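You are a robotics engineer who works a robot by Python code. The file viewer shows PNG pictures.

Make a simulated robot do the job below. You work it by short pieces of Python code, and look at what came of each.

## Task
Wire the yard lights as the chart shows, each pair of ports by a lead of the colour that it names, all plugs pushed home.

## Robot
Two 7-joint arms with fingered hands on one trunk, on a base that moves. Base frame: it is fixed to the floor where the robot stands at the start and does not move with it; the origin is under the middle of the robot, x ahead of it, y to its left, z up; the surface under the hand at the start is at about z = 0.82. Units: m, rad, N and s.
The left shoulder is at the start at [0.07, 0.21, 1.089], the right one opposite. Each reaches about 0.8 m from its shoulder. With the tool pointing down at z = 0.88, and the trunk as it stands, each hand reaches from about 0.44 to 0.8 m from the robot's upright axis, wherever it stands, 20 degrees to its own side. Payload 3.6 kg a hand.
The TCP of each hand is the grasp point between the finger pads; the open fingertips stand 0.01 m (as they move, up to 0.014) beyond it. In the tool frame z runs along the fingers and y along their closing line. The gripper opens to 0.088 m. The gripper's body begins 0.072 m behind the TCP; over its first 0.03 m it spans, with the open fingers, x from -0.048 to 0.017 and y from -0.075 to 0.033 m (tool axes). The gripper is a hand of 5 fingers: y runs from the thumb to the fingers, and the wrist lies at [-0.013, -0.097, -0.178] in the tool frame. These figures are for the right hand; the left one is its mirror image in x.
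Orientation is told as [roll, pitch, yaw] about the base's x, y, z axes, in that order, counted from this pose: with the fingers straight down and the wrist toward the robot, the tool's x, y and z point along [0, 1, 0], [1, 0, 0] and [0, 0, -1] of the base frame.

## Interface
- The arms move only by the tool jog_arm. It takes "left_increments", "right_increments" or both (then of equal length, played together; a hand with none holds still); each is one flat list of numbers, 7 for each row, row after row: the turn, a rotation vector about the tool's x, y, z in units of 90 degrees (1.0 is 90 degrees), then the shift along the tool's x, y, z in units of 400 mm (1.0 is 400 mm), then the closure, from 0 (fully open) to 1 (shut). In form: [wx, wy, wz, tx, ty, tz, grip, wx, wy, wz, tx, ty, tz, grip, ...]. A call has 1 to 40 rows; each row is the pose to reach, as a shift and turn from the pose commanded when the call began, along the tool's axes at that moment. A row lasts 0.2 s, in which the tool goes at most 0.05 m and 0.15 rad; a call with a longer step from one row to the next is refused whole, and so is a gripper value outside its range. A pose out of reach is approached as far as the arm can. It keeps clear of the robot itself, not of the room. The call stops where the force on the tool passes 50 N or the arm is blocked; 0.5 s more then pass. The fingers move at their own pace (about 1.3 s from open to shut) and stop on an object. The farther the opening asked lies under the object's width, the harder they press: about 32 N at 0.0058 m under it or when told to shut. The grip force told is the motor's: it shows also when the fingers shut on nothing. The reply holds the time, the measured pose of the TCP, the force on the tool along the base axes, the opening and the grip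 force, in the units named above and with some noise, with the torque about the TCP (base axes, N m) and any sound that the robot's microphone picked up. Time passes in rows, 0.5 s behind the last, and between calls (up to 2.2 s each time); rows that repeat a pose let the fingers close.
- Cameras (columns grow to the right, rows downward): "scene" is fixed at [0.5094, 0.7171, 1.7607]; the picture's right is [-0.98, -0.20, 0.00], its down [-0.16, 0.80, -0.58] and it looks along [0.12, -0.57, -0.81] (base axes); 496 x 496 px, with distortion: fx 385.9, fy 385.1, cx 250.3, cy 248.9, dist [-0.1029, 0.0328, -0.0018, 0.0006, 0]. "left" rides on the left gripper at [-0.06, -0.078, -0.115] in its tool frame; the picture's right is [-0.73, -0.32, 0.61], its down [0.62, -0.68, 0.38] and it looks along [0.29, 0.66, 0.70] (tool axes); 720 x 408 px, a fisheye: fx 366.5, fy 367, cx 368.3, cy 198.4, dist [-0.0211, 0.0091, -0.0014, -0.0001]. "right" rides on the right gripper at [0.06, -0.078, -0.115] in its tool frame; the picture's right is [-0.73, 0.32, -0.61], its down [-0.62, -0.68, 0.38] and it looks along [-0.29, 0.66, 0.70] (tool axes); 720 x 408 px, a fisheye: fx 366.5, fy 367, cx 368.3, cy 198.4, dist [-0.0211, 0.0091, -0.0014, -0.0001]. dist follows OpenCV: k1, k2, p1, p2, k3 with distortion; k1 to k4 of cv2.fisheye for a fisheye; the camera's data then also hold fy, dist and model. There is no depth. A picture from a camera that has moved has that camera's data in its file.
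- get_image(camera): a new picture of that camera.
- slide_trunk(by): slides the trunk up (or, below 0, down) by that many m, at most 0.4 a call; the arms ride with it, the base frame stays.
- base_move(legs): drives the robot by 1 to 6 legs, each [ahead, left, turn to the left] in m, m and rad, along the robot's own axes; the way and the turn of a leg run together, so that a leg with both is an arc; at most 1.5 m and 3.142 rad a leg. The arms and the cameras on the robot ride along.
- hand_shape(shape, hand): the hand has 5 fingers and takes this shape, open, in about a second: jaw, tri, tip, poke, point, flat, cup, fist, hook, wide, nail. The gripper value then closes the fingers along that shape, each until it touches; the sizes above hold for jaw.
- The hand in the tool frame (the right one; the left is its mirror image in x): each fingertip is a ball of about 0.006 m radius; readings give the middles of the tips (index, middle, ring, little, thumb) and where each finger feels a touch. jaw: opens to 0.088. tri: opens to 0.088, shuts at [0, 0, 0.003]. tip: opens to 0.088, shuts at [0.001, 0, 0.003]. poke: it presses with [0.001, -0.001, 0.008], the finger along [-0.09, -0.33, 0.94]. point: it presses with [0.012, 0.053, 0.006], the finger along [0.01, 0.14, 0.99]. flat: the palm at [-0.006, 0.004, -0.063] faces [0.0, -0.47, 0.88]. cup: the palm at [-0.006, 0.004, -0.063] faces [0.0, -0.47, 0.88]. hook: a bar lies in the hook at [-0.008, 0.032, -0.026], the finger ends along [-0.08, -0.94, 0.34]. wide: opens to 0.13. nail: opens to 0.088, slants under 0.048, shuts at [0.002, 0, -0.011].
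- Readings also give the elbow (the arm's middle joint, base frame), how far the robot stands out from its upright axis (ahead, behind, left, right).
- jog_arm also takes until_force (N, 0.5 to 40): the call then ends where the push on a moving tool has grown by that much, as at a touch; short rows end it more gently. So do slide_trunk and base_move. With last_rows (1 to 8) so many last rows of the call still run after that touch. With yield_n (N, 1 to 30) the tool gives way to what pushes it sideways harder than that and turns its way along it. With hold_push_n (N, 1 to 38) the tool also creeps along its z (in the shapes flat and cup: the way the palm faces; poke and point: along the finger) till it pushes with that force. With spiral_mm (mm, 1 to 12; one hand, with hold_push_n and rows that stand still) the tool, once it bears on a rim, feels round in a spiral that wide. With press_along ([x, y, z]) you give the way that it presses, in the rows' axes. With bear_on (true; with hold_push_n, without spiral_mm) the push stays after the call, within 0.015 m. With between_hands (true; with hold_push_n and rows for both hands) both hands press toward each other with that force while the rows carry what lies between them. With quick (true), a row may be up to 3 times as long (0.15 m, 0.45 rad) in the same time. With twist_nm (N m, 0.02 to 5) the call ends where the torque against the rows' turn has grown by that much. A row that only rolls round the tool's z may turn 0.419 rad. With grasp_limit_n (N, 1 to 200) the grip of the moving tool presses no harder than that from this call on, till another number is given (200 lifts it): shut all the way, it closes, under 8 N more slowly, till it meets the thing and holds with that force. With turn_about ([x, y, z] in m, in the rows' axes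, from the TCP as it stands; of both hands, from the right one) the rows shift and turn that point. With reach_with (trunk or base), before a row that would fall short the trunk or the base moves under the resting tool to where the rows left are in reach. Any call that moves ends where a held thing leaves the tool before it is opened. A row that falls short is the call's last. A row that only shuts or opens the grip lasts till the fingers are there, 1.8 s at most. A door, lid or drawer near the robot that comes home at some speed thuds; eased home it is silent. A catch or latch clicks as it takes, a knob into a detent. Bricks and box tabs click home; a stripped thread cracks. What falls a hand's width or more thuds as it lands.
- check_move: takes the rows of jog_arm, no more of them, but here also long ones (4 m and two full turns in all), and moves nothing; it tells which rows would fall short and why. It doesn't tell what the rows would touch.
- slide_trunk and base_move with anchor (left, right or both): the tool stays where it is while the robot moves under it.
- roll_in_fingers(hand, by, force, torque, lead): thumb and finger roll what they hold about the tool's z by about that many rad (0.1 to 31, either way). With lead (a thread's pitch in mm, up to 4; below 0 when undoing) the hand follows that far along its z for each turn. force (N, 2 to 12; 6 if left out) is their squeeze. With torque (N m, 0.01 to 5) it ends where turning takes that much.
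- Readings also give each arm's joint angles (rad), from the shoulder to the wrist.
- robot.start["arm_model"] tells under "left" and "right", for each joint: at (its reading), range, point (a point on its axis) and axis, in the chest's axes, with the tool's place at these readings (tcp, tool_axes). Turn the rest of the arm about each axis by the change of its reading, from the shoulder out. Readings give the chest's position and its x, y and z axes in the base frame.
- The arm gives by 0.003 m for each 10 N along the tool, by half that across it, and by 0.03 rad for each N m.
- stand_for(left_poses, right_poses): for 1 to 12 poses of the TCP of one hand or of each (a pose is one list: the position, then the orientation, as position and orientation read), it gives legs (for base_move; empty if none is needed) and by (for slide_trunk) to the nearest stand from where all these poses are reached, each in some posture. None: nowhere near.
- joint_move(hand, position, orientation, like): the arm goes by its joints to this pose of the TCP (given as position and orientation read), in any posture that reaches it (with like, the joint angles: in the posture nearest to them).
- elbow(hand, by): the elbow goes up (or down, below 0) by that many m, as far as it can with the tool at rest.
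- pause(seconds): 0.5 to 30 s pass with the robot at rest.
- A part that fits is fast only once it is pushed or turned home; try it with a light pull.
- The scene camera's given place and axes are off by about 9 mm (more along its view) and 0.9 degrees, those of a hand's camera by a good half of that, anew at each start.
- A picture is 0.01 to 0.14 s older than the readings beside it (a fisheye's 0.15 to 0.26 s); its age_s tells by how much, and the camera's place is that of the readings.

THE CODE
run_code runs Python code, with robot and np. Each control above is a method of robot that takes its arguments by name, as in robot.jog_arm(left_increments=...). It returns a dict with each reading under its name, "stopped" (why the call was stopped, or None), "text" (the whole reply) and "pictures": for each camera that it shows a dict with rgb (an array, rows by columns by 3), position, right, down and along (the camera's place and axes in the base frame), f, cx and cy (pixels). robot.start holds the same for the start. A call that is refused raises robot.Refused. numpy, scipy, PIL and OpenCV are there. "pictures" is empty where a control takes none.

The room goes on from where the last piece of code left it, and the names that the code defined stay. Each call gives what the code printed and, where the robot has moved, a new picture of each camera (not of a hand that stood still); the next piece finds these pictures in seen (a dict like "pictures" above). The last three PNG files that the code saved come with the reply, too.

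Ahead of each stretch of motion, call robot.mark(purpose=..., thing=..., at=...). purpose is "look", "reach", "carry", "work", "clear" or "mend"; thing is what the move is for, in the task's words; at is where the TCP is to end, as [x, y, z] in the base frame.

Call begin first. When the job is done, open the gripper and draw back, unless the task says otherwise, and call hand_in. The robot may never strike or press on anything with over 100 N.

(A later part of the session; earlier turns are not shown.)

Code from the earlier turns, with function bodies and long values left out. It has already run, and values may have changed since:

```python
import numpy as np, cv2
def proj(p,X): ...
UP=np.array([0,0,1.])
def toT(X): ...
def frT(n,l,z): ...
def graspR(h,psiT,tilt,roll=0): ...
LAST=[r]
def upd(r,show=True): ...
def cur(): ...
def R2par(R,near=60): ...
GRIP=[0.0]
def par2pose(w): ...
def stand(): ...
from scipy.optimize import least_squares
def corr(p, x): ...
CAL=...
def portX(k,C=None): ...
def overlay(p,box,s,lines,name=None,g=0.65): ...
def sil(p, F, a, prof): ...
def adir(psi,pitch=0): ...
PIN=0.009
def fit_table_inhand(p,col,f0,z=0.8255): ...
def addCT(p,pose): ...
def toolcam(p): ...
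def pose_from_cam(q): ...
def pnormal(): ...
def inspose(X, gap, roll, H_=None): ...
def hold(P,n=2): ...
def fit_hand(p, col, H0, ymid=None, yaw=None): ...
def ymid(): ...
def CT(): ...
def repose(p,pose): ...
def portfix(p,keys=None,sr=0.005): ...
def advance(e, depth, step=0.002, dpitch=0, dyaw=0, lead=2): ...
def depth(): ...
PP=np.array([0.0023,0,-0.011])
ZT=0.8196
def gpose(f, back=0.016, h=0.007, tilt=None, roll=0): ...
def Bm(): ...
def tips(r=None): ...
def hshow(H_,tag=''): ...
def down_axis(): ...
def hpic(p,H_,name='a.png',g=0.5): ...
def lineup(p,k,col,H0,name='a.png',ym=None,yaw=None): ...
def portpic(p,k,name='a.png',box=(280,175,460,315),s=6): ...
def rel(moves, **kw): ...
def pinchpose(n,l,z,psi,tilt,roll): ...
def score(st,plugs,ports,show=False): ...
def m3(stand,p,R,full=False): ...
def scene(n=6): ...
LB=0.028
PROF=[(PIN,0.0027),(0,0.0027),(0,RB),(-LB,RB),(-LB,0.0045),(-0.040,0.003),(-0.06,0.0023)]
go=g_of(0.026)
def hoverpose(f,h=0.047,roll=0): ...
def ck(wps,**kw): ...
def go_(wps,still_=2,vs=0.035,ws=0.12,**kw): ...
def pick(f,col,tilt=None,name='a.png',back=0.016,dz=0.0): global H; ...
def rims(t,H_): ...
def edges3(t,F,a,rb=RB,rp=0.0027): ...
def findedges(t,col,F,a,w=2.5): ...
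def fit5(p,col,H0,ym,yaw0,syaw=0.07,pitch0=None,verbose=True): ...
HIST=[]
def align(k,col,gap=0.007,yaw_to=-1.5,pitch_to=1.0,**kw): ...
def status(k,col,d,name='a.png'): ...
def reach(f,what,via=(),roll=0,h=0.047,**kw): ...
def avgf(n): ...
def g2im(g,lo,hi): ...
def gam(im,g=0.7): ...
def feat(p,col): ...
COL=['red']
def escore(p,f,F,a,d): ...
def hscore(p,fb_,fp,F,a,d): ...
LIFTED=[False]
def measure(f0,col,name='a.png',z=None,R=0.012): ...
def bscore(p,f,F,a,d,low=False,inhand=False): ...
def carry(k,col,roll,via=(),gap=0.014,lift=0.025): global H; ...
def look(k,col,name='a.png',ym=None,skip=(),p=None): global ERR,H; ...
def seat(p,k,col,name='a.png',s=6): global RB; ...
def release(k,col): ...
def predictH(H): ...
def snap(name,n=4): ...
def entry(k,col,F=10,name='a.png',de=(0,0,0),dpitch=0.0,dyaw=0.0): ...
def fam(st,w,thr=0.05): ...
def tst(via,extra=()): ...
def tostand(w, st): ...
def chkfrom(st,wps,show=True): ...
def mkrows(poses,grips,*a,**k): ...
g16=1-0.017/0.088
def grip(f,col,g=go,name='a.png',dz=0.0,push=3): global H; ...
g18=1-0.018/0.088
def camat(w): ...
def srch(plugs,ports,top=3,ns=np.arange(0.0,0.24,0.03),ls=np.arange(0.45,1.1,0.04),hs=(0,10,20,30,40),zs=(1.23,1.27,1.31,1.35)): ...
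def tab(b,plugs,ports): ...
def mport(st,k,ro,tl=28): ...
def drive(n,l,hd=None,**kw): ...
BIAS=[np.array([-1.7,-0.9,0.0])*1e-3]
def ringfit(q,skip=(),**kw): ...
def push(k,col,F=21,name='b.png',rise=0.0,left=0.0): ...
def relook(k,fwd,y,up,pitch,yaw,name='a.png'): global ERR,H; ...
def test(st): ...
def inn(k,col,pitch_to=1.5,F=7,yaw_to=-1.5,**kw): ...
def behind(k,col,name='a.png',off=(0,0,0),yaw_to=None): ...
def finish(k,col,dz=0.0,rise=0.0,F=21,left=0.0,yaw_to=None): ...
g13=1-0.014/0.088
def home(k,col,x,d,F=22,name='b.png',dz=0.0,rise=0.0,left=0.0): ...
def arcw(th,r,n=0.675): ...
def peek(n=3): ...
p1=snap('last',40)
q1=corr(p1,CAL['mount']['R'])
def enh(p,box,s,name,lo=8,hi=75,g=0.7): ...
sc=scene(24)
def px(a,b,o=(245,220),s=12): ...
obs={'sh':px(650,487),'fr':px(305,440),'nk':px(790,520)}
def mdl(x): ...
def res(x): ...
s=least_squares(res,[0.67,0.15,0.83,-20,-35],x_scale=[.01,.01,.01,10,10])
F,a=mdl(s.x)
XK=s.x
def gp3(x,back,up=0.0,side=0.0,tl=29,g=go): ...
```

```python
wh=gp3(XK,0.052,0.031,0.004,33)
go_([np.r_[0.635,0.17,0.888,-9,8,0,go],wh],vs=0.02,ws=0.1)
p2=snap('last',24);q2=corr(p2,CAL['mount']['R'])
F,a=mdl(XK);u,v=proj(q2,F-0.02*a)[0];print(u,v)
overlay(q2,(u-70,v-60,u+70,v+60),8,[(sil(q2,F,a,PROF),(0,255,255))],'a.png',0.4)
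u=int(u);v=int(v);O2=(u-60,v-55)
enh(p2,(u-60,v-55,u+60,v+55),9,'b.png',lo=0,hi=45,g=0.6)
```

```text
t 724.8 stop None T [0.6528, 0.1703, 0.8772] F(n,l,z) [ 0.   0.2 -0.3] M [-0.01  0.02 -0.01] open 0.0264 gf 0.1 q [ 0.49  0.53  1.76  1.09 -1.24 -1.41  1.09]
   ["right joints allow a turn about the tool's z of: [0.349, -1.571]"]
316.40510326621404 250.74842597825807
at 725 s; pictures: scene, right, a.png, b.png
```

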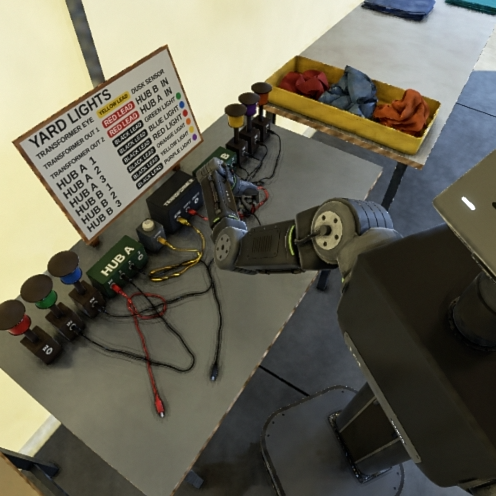

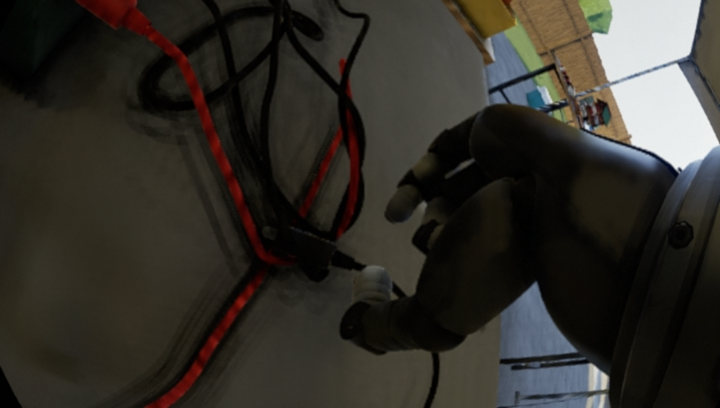

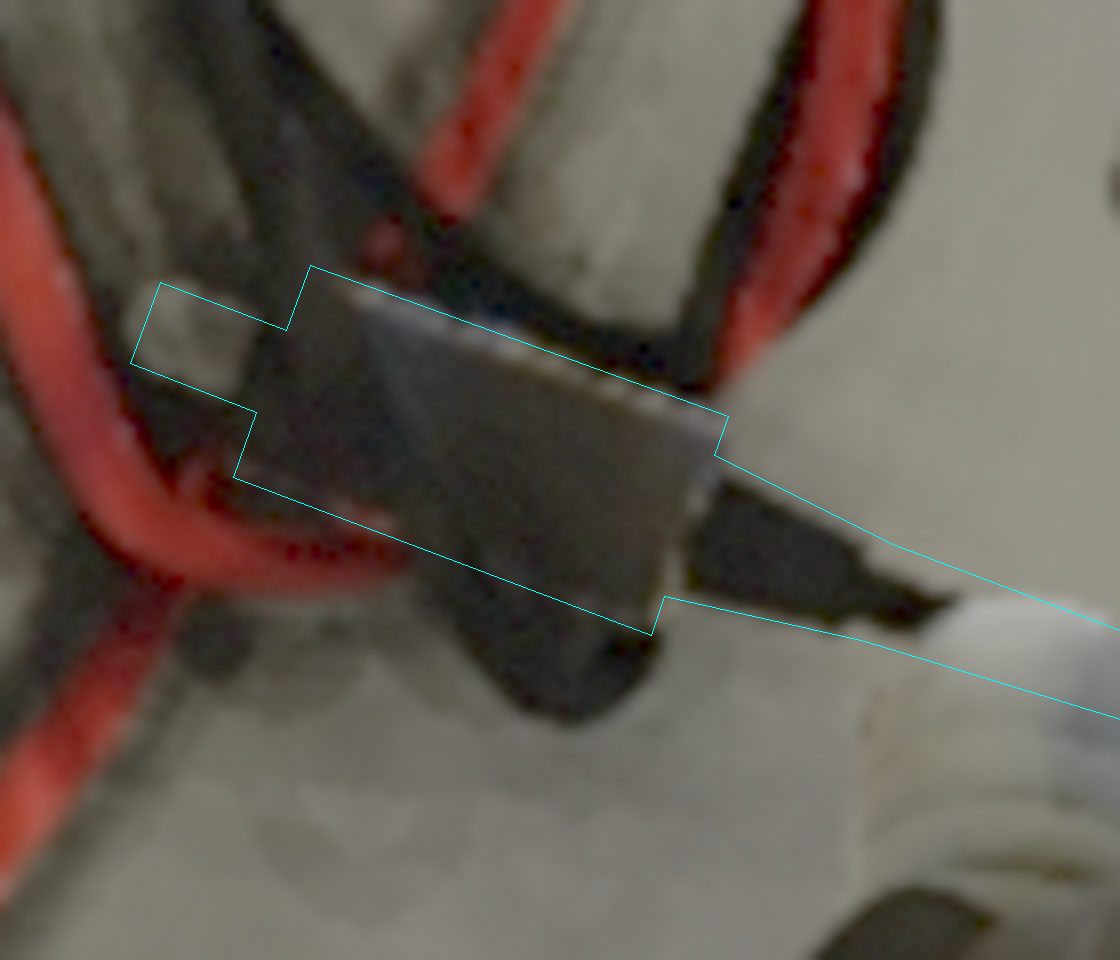

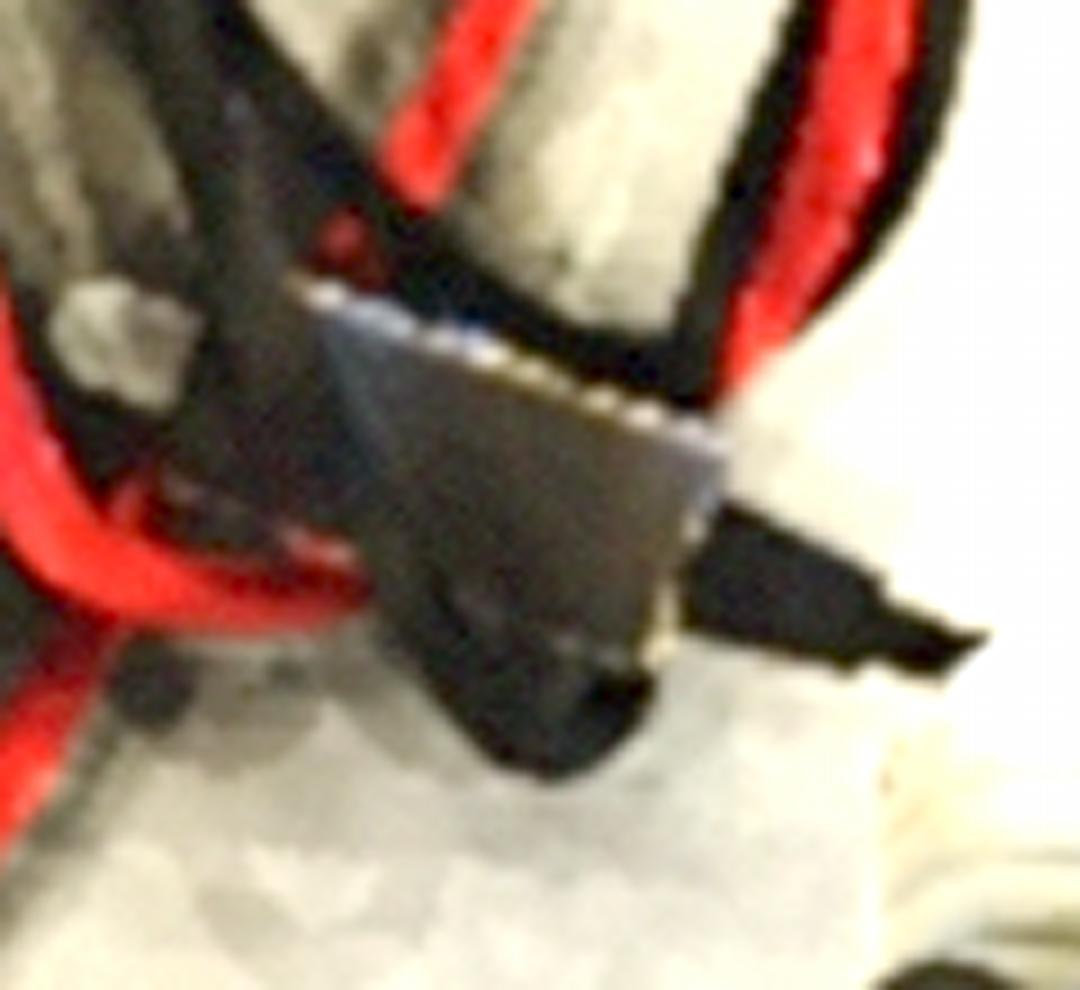

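```python
F,a=mdl(XK);sv=np.cross(UP,adir(XK[3]));uv=np.cross(a,sv)
def tri2(pa,pb):
    s=least_squares(lambda X:np.r_[proj(q1,X)[0]-pa,proj(q2,X)[0]-pb],F,x_scale=0.01)
    d=s.x-F;return (np.array([d@a,d@sv,d@uv])*1e3).round(1),s.fun.round(1)
for pa,pb in [(px(600,765),px(545,735,O2,9)),(px(700,720),px(610,700,O2,9)),(px(400,680),px(420,610,O2,9)),(px(650,487),px(690,550,O2,9)),(px(850,440),px(760,340,O2,9))]:
    print('fwd,left,up',*tri2(pa,pb))
```

```text
fwd,left,up [-22.9   6.9 -11.2] [-0.4  0.7  0.3 -0.6]
fwd,left,up [-25.2   2.9 -11.8] [-0.5  1.   0.5 -0.9]
fwd,left,up [-15.1   7.7  -4.5] [ 1.4 -2.6 -1.3  2.3]
fwd,left,up [-28.   -0.6  -0.4] [ 0.  -0.1 -0.   0.1]
fwd,left,up [-25.1 -14.7  -5.3] [ 2.7 -5.8 -3.1  5.2]
at 725 s; pictures: none, as the robot has not moved
```

```python
TL=33
robot.mark(purpose='reach',thing='black lead plug in the loop (for HUB A 3)',at=frT(*gp3(XK,0.0235,0,-0.0025,TL)[:3]).tolist())
go_([gp3(XK,0.030,0.018,-0.002,TL,g18),gp3(XK,0.0235,0.0003,-0.0025,TL,g18)],vs=0.008,ws=0.1,still_=2)
TILT=TL;tips()
p3=snap('last',12);q3=corr(p3,CAL['mount']['R'])
tp,tR=pose_from_cam(q3);Hk={'F':tR.T@(F-tp),'a':tR.T@a,'s':1};hshow(Hk,'expected')
u,v=proj(q3,F-0.02*a)[0]
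overlay(q3,(u-80,v-70,u+80,v+70),7,[(sil(q3,F,a,PROF),(0,255,255))],'a.png',0.4)
```

```text
t 726.8 stop None T [0.6485, 0.1644, 0.8356] F(n,l,z) [-0.5 -0.4  0.3] M [-0.01  0.01 -0.03] open 0.0181 gf 0.2 q [ 0.55  0.6   1.98  0.92 -1.47 -1.21  1.18]
   ["right joints allow a turn about the tool's z of: [0.349, -1.92]"]
  (fwd,y,up) mm from pinch: idx [-0.1 16.  -0.6] thumb [ -0.1 -14.6  -0.3] touch None
expected front (fwd,y,up) [23.4 -2.  -0.5] at tips [ 0.  -1.9 -0.5] pitch 0.0 yaw -0.1 score 1.00
at 727 s; pictures: scene, right, a.png
```

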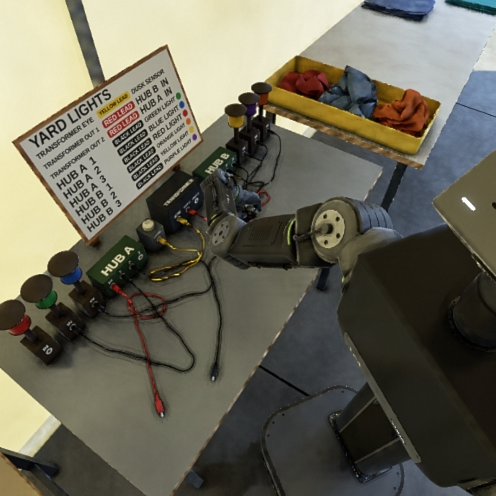

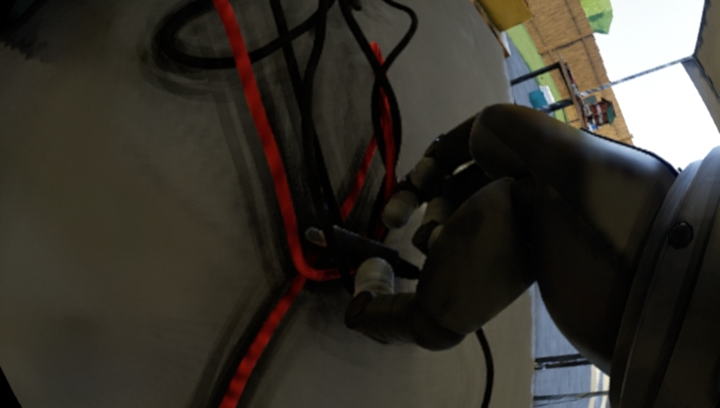

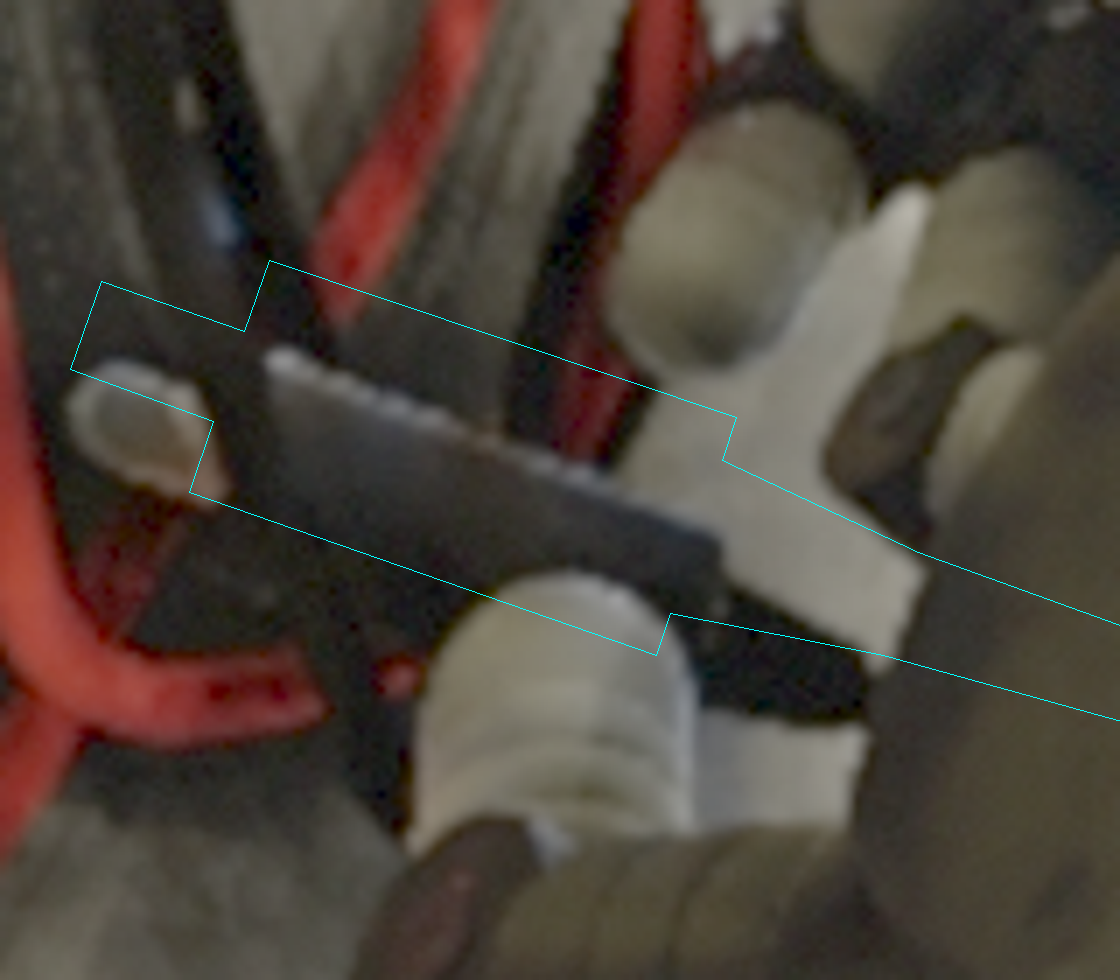

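```python
p3=snap('last',30);q3=corr(p3,CAL['mount']['R'])
O3=(285,180)
enh(p3,(285,180,445,320),7,'b.png',lo=0,hi=50,g=0.55)
print(LAST[0]['text'].split('right_position')[1][:700])
```

```text
: [0.6643, -0.0789, 0.8356]
right_orientation: [-0.213, -0.001, -2.248]
right_wrist_force: [-0.6, -0.2, 0.3]
right_mean force: [-0.5, 0.11, 0.05]
right_moment: [-0.01, 0.01, -0.03]
right_opening: 0.0181
right_grip_force: 0.2
right_shape: nail
right_fingertips: [[0.0019, 0.016, -0.0106], [-0.0079, -0.0036, -0.0401], [-0.0209, -0.0057, -0.046], [-0.03, -0.0073, -0.0525], [0.002, -0.0146, -0.0108]]
right_joint angles: [0.553, 0.6, 1.983, 0.915, -1.466, -1.211, 1.178]
right_elbow: [0.6291, 0.2312, 1.1051]
right joints allow a turn about the tool's z of: [0.349, -1.92]
trunk travel left (down, up): [-0.849, 0.091]
robot x, y, heading: [0.2518, 0.4703, 0.588]
stands out: [0.544, 0.267, 0.509, 0.76
at 727 s; pictures: b.png
```

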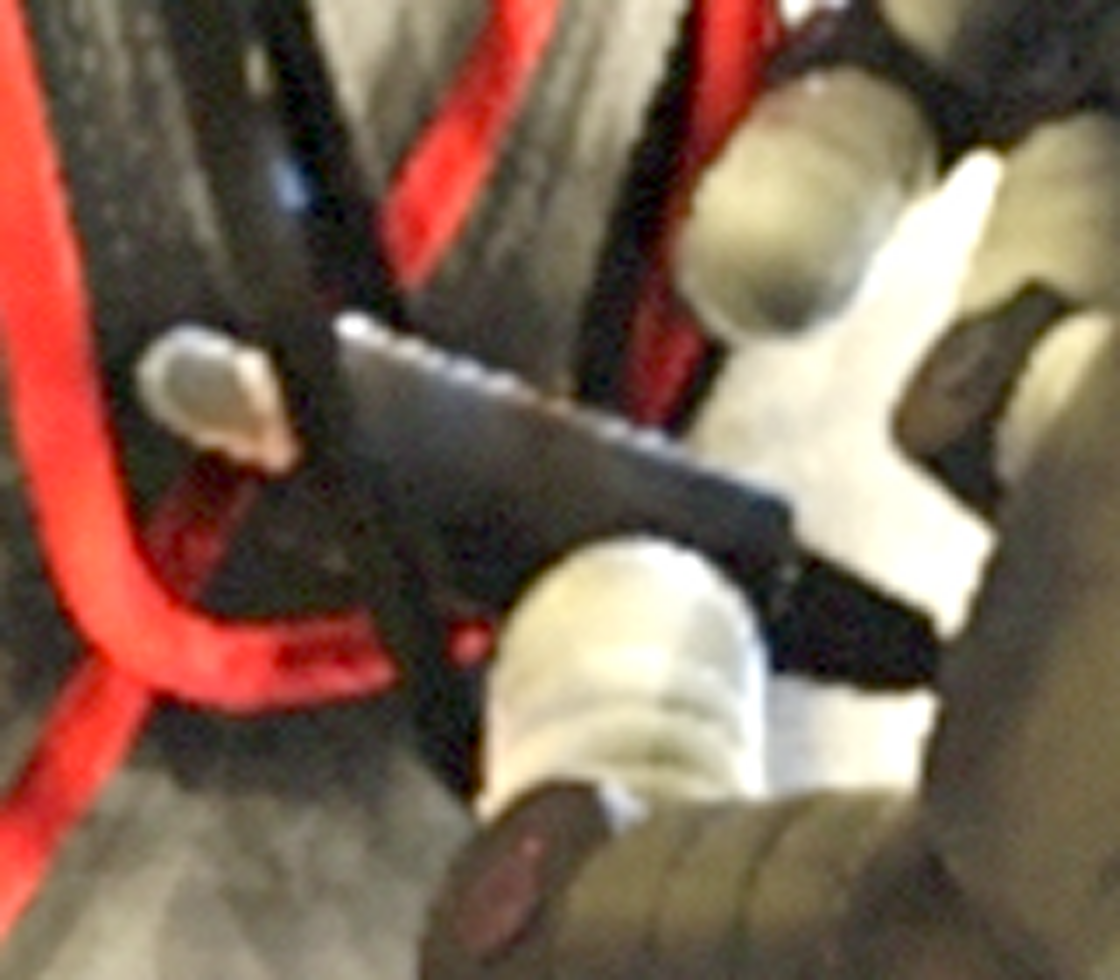

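```python
p0,R0_=cur();poses=[(p0+sv*0.0035*u_,R0_) for u_ in (0.5,1,1,1,1)]
r=upd(robot.jog_arm(right_increments=mkrows(poses,[g16,g13,g13,g13,g13])));GRIP[0]=g13;tips()
p3=snap('last',16);q3=corr(p3,CAL['mount']['R'])
tp,tR=pose_from_cam(q3);Hk={'F':tR.T@(F-tp),'a':tR.T@a,'s':1};hshow(Hk,'first pose')
u,v=proj(q3,F-0.02*a)[0]
overlay(q3,(u-80,v-70,u+80,v+70),7,[(sil(q3,F,a,PROF),(0,255,255))],'a.png',0.4)
```

```text
t 728.0 stop None T [0.6497, 0.1659, 0.8356] F(n,l,z) [-0.1  0.5  0.8] M [-0.03 -0.01 -0.02] open 0.0145 gf 0.1 q [ 0.56  0.6   1.98  0.92 -1.47 -1.22  1.18]
   ["right joints allow a turn about the tool's z of: [0.349, -1.92]"]
  (fwd,y,up) mm from pinch: idx [-0.  12.4 -0.7] thumb [ -0.8 -14.8   0.3] touch None
first pose front (fwd,y,up) [22.9 -0.2 -1. ] at tips [ 0.  -0.1 -1. ] pitch 0.0 yaw -0.2 score 1.00
at 728 s; pictures: scene, right, a.png
```

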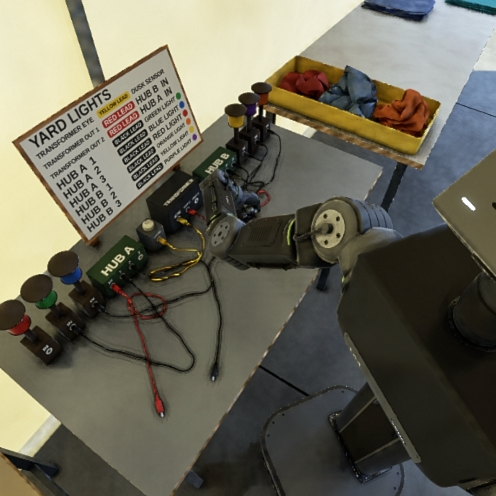

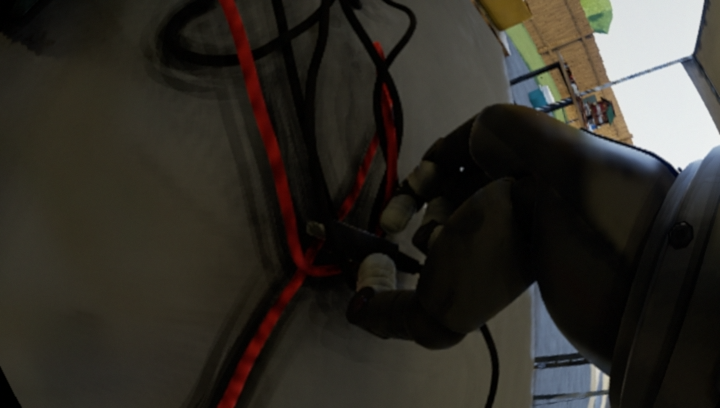

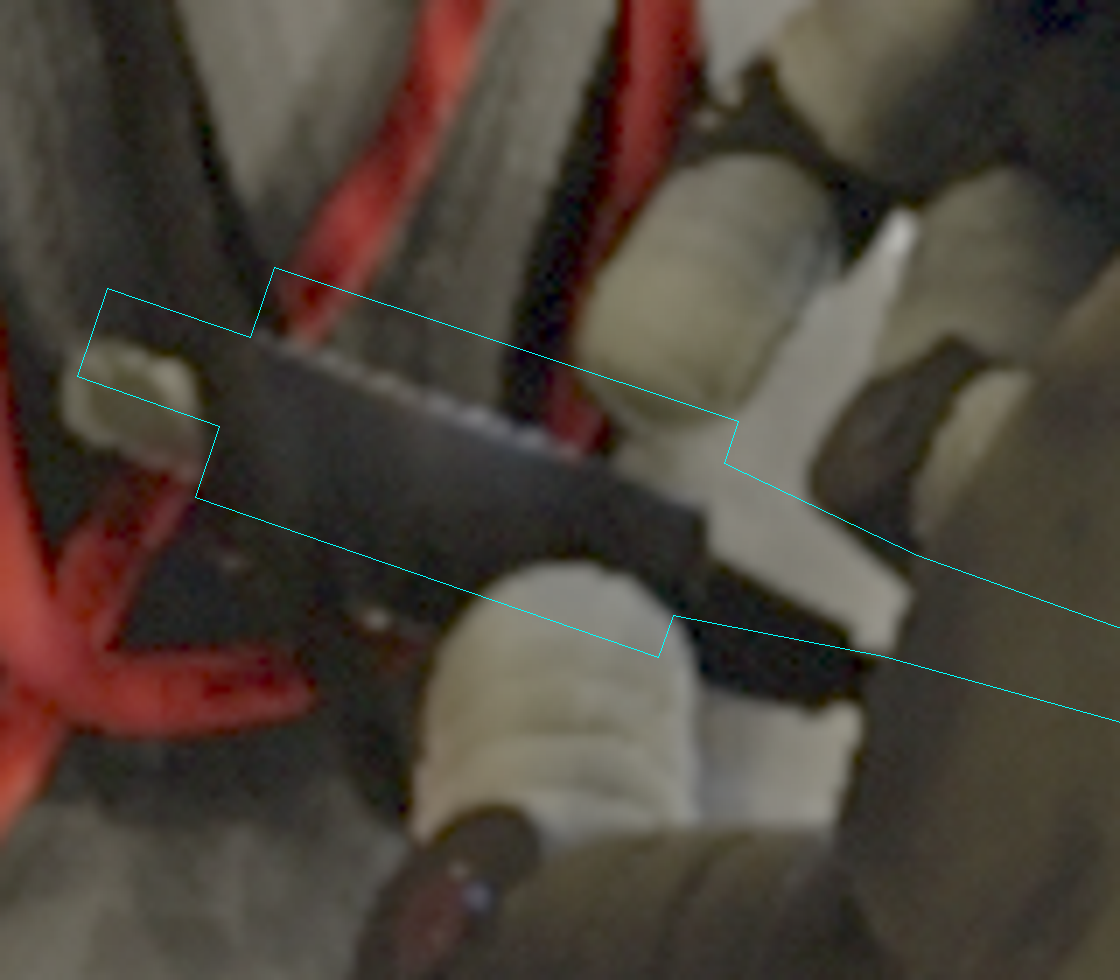

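```python
p0,R0_=cur();d=-uv*0.0025+sv*0.001
poses=[(p0+d*u_,R0_) for u_ in (0.6,1,1,1,1,1)]
r=upd(robot.jog_arm(right_increments=mkrows(poses,[g13,g13,g13,1,1,1]),grasp_limit_n=8));GRIP[0]=1.0;tips()
p3=snap('last',16);q3=corr(p3,CAL['mount']['R'])
enh(p3,(285,180,445,320),7,'b.png',lo=0,hi=60,g=0.55)
```

```text
t 730.3 stop None T [0.6474, 0.1686, 0.8339] F(n,l,z) [-0.1 -0.  -0.6] M [0.02 0.03 0.  ] open 0.008 gf 7.6 q [ 0.56  0.58  1.98  0.93 -1.46 -1.21  1.18]
   ["right joints allow a turn about the tool's z of: [0.349, -1.92]"]
  (fwd,y,up) mm from pinch: idx [ 0.7  9.3 -0. ] thumb [  0.  -11.3   1.1] touch [[0.0, 5.4, -2.6], None, None, None, [1.7, -7.1, -2.5]]
at 730 s; pictures: scene, right, b.png
```

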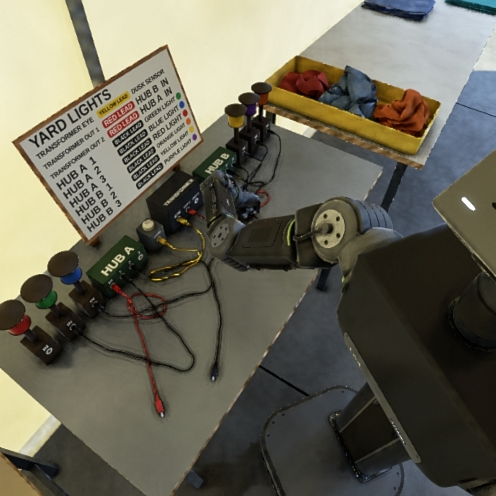

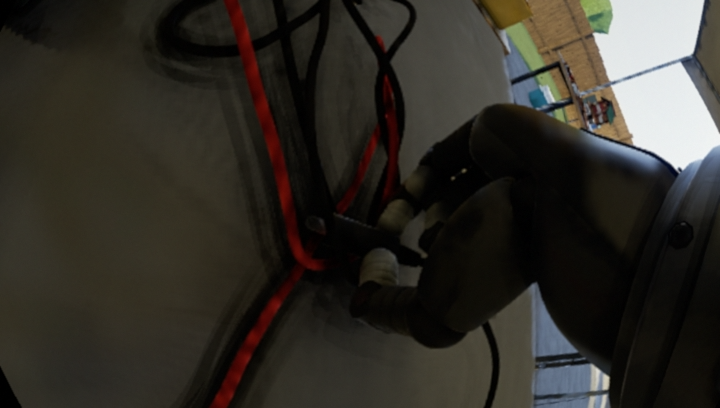

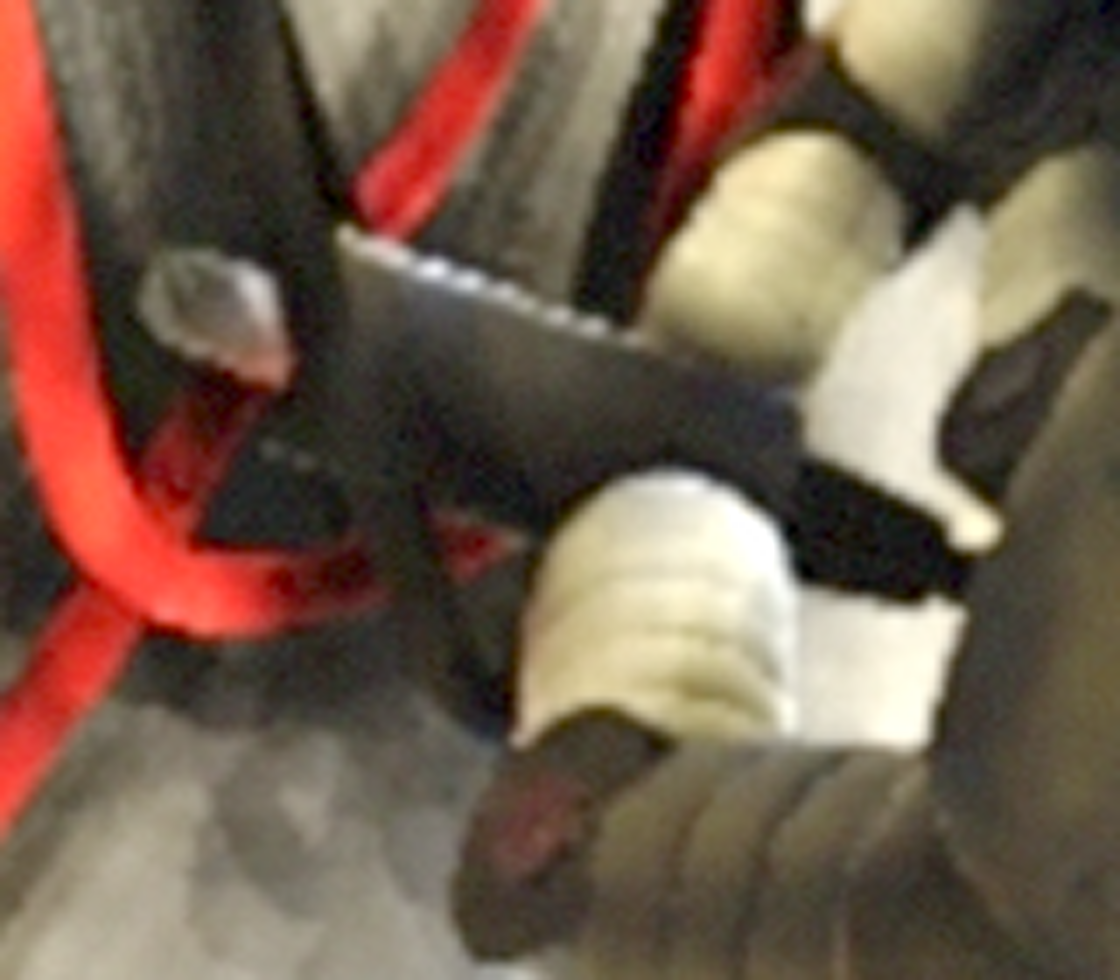

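```python
robot.mark(purpose='carry',thing='black lead plug out of the loop and to HUB A 3',at=frT(0.79,0.486,0.856).tolist())
p0,R0_=cur();poses=[(p0-a*0.005*i+uv*0.0005*max(0,i-4),R0_) for i in range(1,10)]
r=upd(robot.jog_arm(right_increments=mkrows(poses,[1.0]*len(poses)),until_force=3));tips()
p3=snap('last',8);q3=corr(p3,CAL['mount']['R'])
enh(p3,(205,150,445,330),5,'b.png',lo=0,hi=70,g=0.55)
```

```text
t 732.6 stop None T [0.6182, 0.1752, 0.867] F(n,l,z) [0.  0.  0.1] M [-0.    0.01  0.  ] open 0.007 gf 8.6 q [ 0.65  0.47  1.96  1.26 -1.43 -1.23  0.97]
   ["right joints allow a turn about the tool's z of: [0.698, -1.571]"]
  (fwd,y,up) mm from pinch: idx [ 1.6  9.  -0.9] thumb [  0.1 -11.5  -0.3] touch [[0.6, 5.2, -3.3], None, None, None, [1.5, -6.7, -2.9]]
at 733 s; pictures: scene, right, b.png
```

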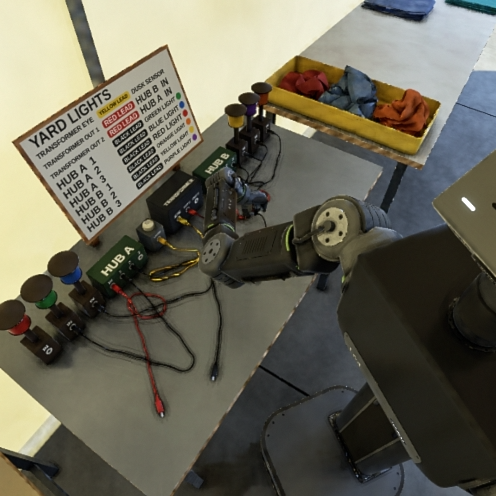

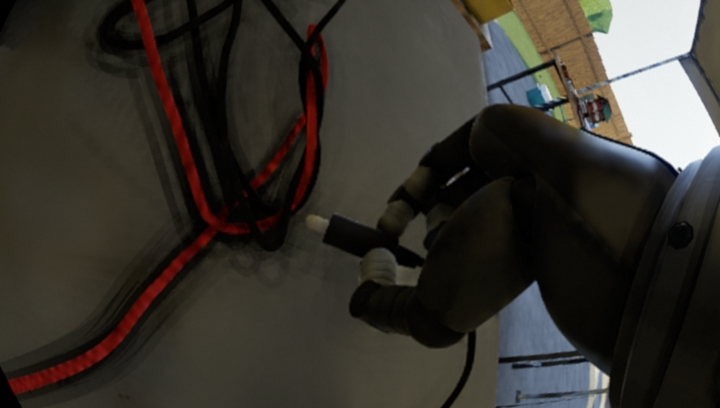

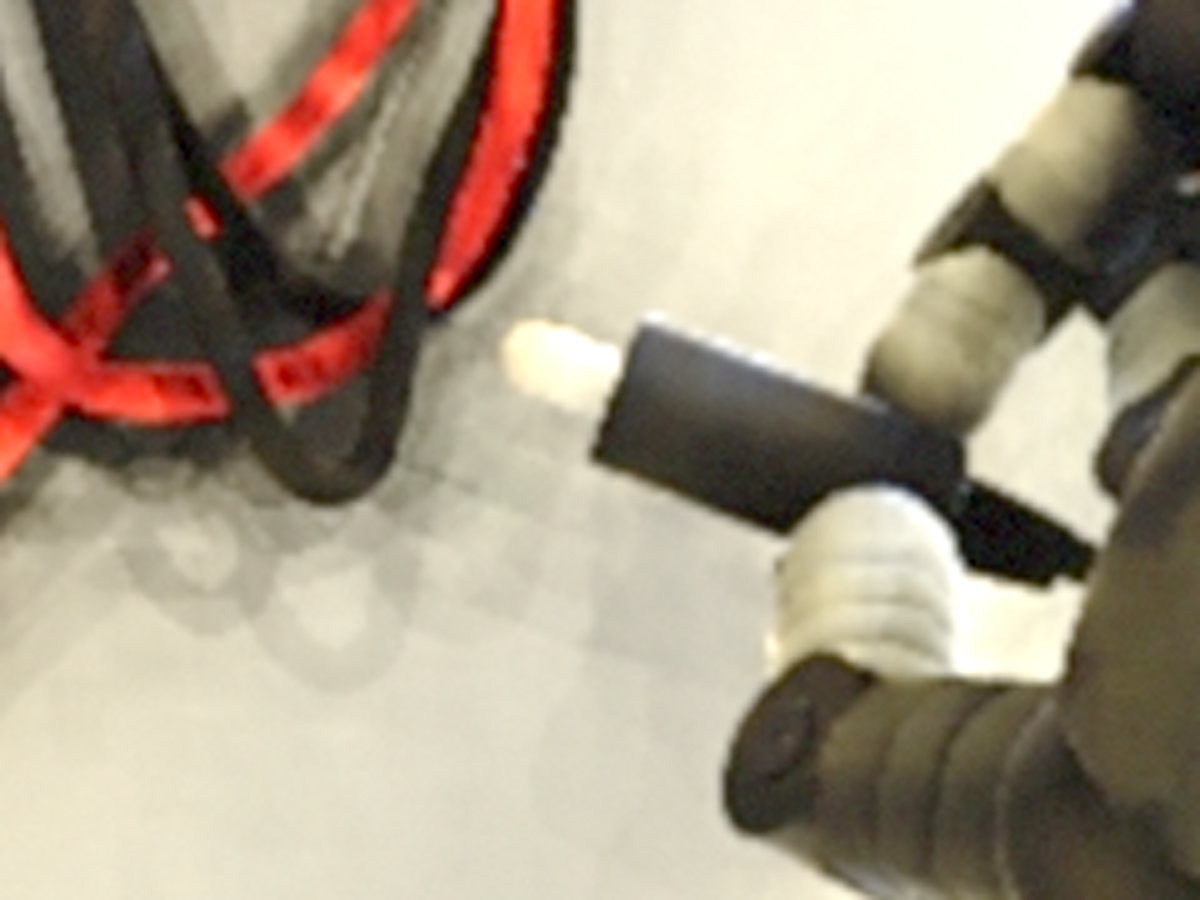

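```python
COL[0]='black';LIFTED[0]=True;B=Bm()
H={'F':PP+B.T@np.array([0.023,-0.001,-0.002]),'a':B.T@np.array([1.,0,0]),'s':1}
ym=0.6*ymid()+0.4*-0.003;ft=LAST[0]['right_fingertips'];d=B@(np.array(ft[0])-ft[4]);yw=-0.65*d[0]/d[1]
Hh=fit_hand(p3,'black',H,ymid=ym,yaw=yw);hshow(Hh,'fit');Hh=fit5(p3,'black',Hh,ym,yw,0.08);hshow(Hh,'fit5');hpic(p3,Hh,'a.png');H=Hh
w=inspose(portX('A3'),0.014,26);print(w)
st=stand()
for z in (1.29,1.313,1.34): print(z,[[round(mport(st[:3]+(z,),'A3',ro,tl),2) for tl in (27,31)] for ro in (18,22,26)])
for k,col,p,(pp,RR_) in HIST:
    if k in ('A1','A2','B1','B2','B3'): print(k,np.round(R2par(RR_,0),1))
```

```text
fit front (fwd,y,up) [22.7 -2.4  0.7] at tips [ 0.  -1.3 -2.6] pitch 8.2 yaw -2.8 score 0.60
  fit5 fwd 22.9 y -1.5 up -2.0 pitch 9.0(1.7) yaw -3.7(1.2) dr -0.89 dl -0.40 cost 13 edges 0.86
fit5 front (fwd,y,up) [22.9 -3.   1.6] at tips [ 0.  -1.5 -2. ] pitch 9.0 yaw -3.6 score 0.86
[ 0.768  0.489  0.857 -4.31  22.261 25.687  1.   ]
1.29 [[np.float64(0.05), np.float64(0.15)], [np.float64(0.07), np.float64(0.17)], [np.float64(0.08), np.float64(0.2)]]
1.313 [[np.float64(0.11), np.float64(0.16)], [np.float64(0.13), np.float64(0.19)], [np.float64(0.12), np.float64(0.22)]]
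1.34 [[np.float64(0.2), np.float64(0.24)], [np.float64(0.2), np.float64(0.24)], [np.float64(0.22), np.float64(0.27)]]
B1 [-0.9 25.2 26. ]
B1 [-0.9 25.2 26. ]
B1 [-0.9 25.2 26. ]
B1 [-6.4 27.2 25.8]
B1 [-6.2 27.  25.8]
B2 [-8.  22.9 25.7]
B2 [-7.5 23.9 25.7]
B3 [-3.8 25.4 25.7]
B3 [-5.5 28.6 26.1]
A1 [-4.3 25.  23.8]
A1 [-7.5 25.3 23.9]
A2 [-4.  23.9 25.7]
A2 [-11.   24.8  25.5]
at 733 s; pictures: a.png
```

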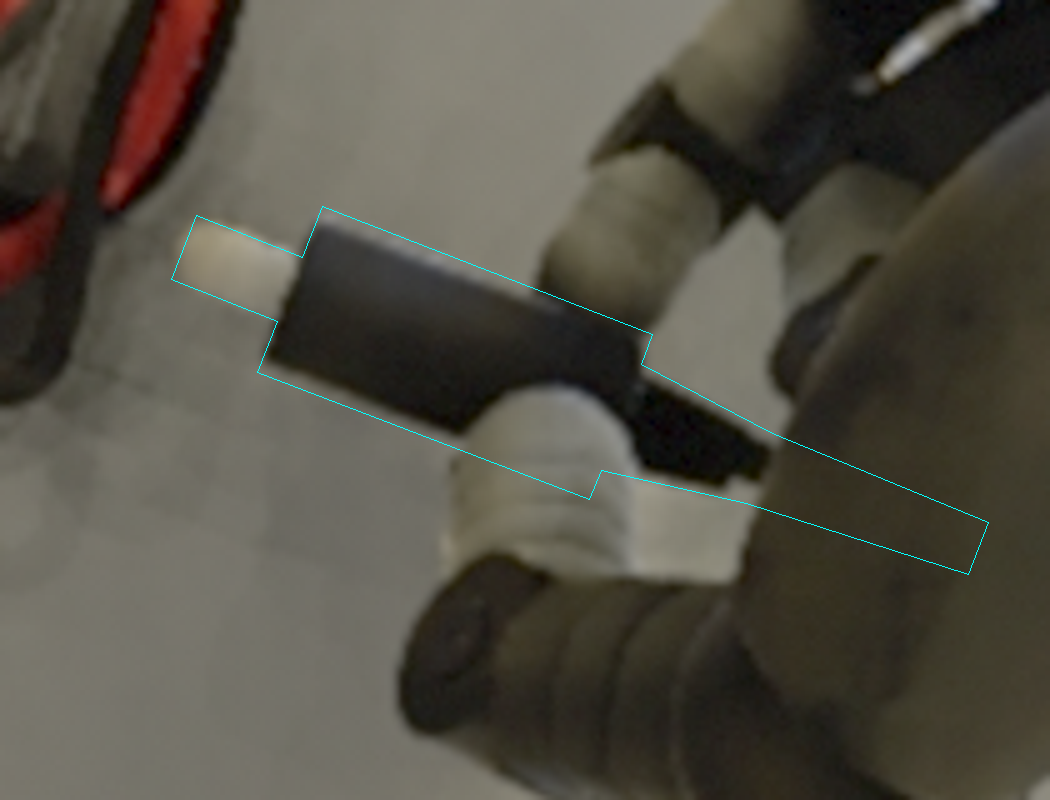

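```python
TILT=27
Hp=predictH(H);w=inspose(portX('A3'),0.014,26,Hp);print(w)
via=[(0.63,0.24,0.897,-12,5,5),(0.70,0.44,0.895,-6,20,20)]
w2=w.copy();w2[0]-=0.02;w2[2]+=0.004
for dpsi,dt in ((0,0),(-5,-3),(3,-3)):
    w3=w.copy();w3[0]+=0.025;w3[3]+=dpsi;w3[4]+=dt
    print(ck([np.r_[v,1.0] for v in via]+[w2,w,w3]) is not None, m3(stand(),*par2pose(w3),full=True))
```

```text
[ 0.768  0.489  0.856 -4.84  21.872 25.829  1.   ]
True (np.float64(0.5091341794577482), array([ 1.042,  0.108,  1.86 ,  1.261, -1.183, -0.852,  1.32 ]))
True (np.float64(0.5067185902778282), array([ 1.047,  0.133,  1.847,  1.211, -1.265, -0.907,  1.442]))
True (np.float64(0.5139814913810294), array([ 1.039,  0.135,  1.85 ,  1.236, -1.179, -0.9  ,  1.238]))
at 733 s; pictures: scene
```

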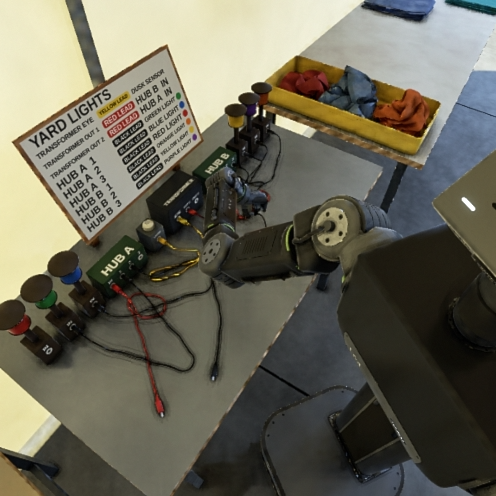

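```python
ERR=carry('A3','black',26,via=via,lift=0.012)
```

```text
t 736.6 stop None T [0.7682, 0.4915, 0.8539] F(n,l,z) [0.  0.4 0.4] M [-0.01  0.01  0.01] open 0.0068 gf 8.5 q [ 1.23  0.11  2.12  1.4  -1.28 -0.65  1.12]
   ["right joints allow a turn about the tool's z of: [1.745, -4.712]"]
  (fwd,y,up) mm from pinch: idx [ 1.5  9.  -1. ] thumb [  0.  -11.5  -0.3] touch [[0.4, 5.0, -3.4], None, None, None, [0.7, -6.2, -3.8]]
  fit5 fwd 23.2 y -1.4 up -2.5 pitch -2.1(2.6) yaw -2.4(1.8) dr -1.15 dl -0.48 cost 15 edges 0.88
  ringfit shift (n,l,z) mm [-1.9  1.4 -0.7] {'A3': 0.96}
  port - tip (n,l,z) mm [16.2 -4.9  7.7] axis yaw 1.1 pitch -6.0 hand [-4.5 21.8 25.5]
at 737 s; pictures: scene, right, a.png
```

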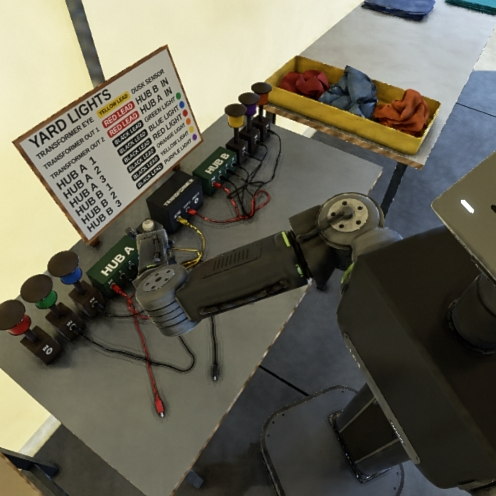

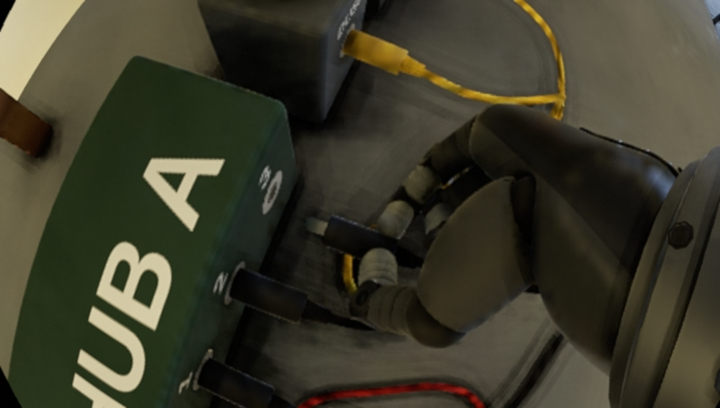

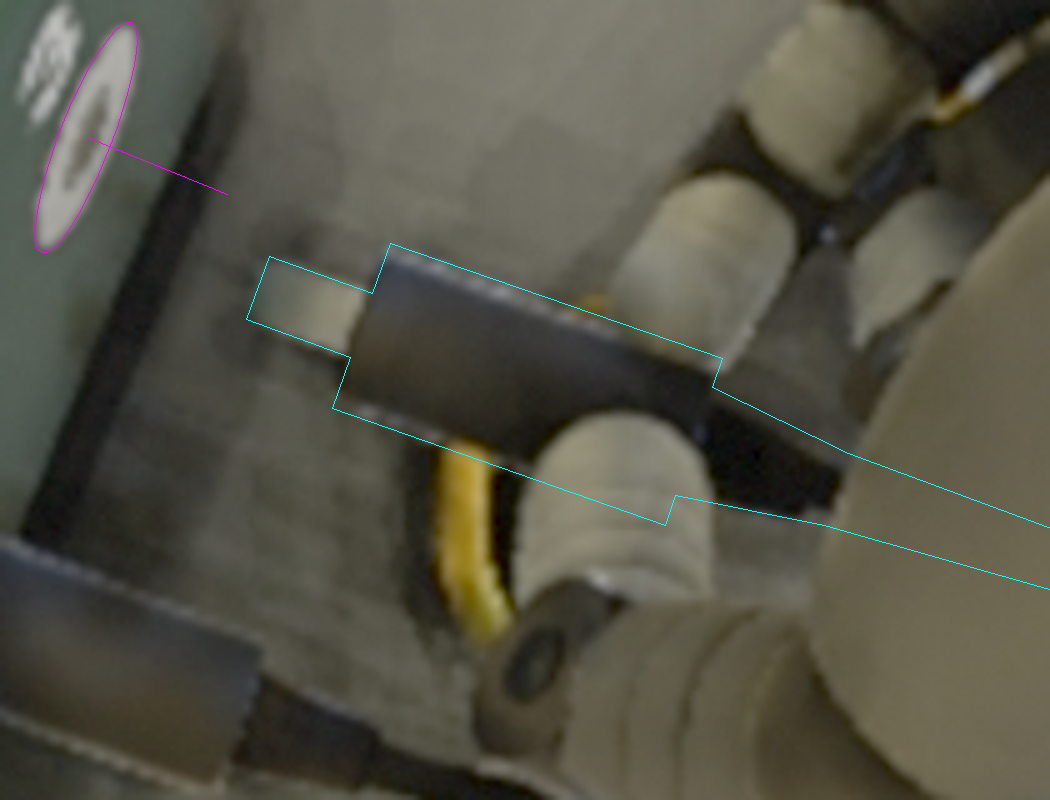

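```python
BIAS[0]=np.array([-0.0016,0.0012,-0.0006])
e,yw,pt=align('A3','black',pitch_to=-1.0,yaw_to=-1.0)
```

```text
t 737.4 stop None T [0.7764, 0.4883, 0.8601] F(n,l,z) [-0.3  0.3 -0.1] M [ 0.01  0.03 -0.01] open 0.0068 gf 8.2 q [ 1.23  0.09  2.12  1.42 -1.18 -0.59  1.09]
   ["right joints allow a turn about the tool's z of: [1.92, -6.283]"]
  (fwd,y,up) mm from pinch: idx [ 1.5  9.  -1. ] thumb [  0.  -11.5  -0.3] touch [[-0.0, 5.2, -3.7], None, None, None, [1.1, -7.0, -3.6]]
  fit5 fwd 23.1 y -1.6 up -2.7 pitch -2.8(3.6) yaw -1.2(2.6) dr -1.04 dl -0.37 cost 15 edges 0.81
  ringfit shift (n,l,z) mm [-1.2 -0.8 -0.2] {'A3': 0.96}
  port - tip (n,l,z) mm [ 9.5  0.8 -0.3] axis yaw -1.9 pitch -2.2 hand [-4.2 27.4 25.9]
at 737 s; pictures: scene, right, a.png
```

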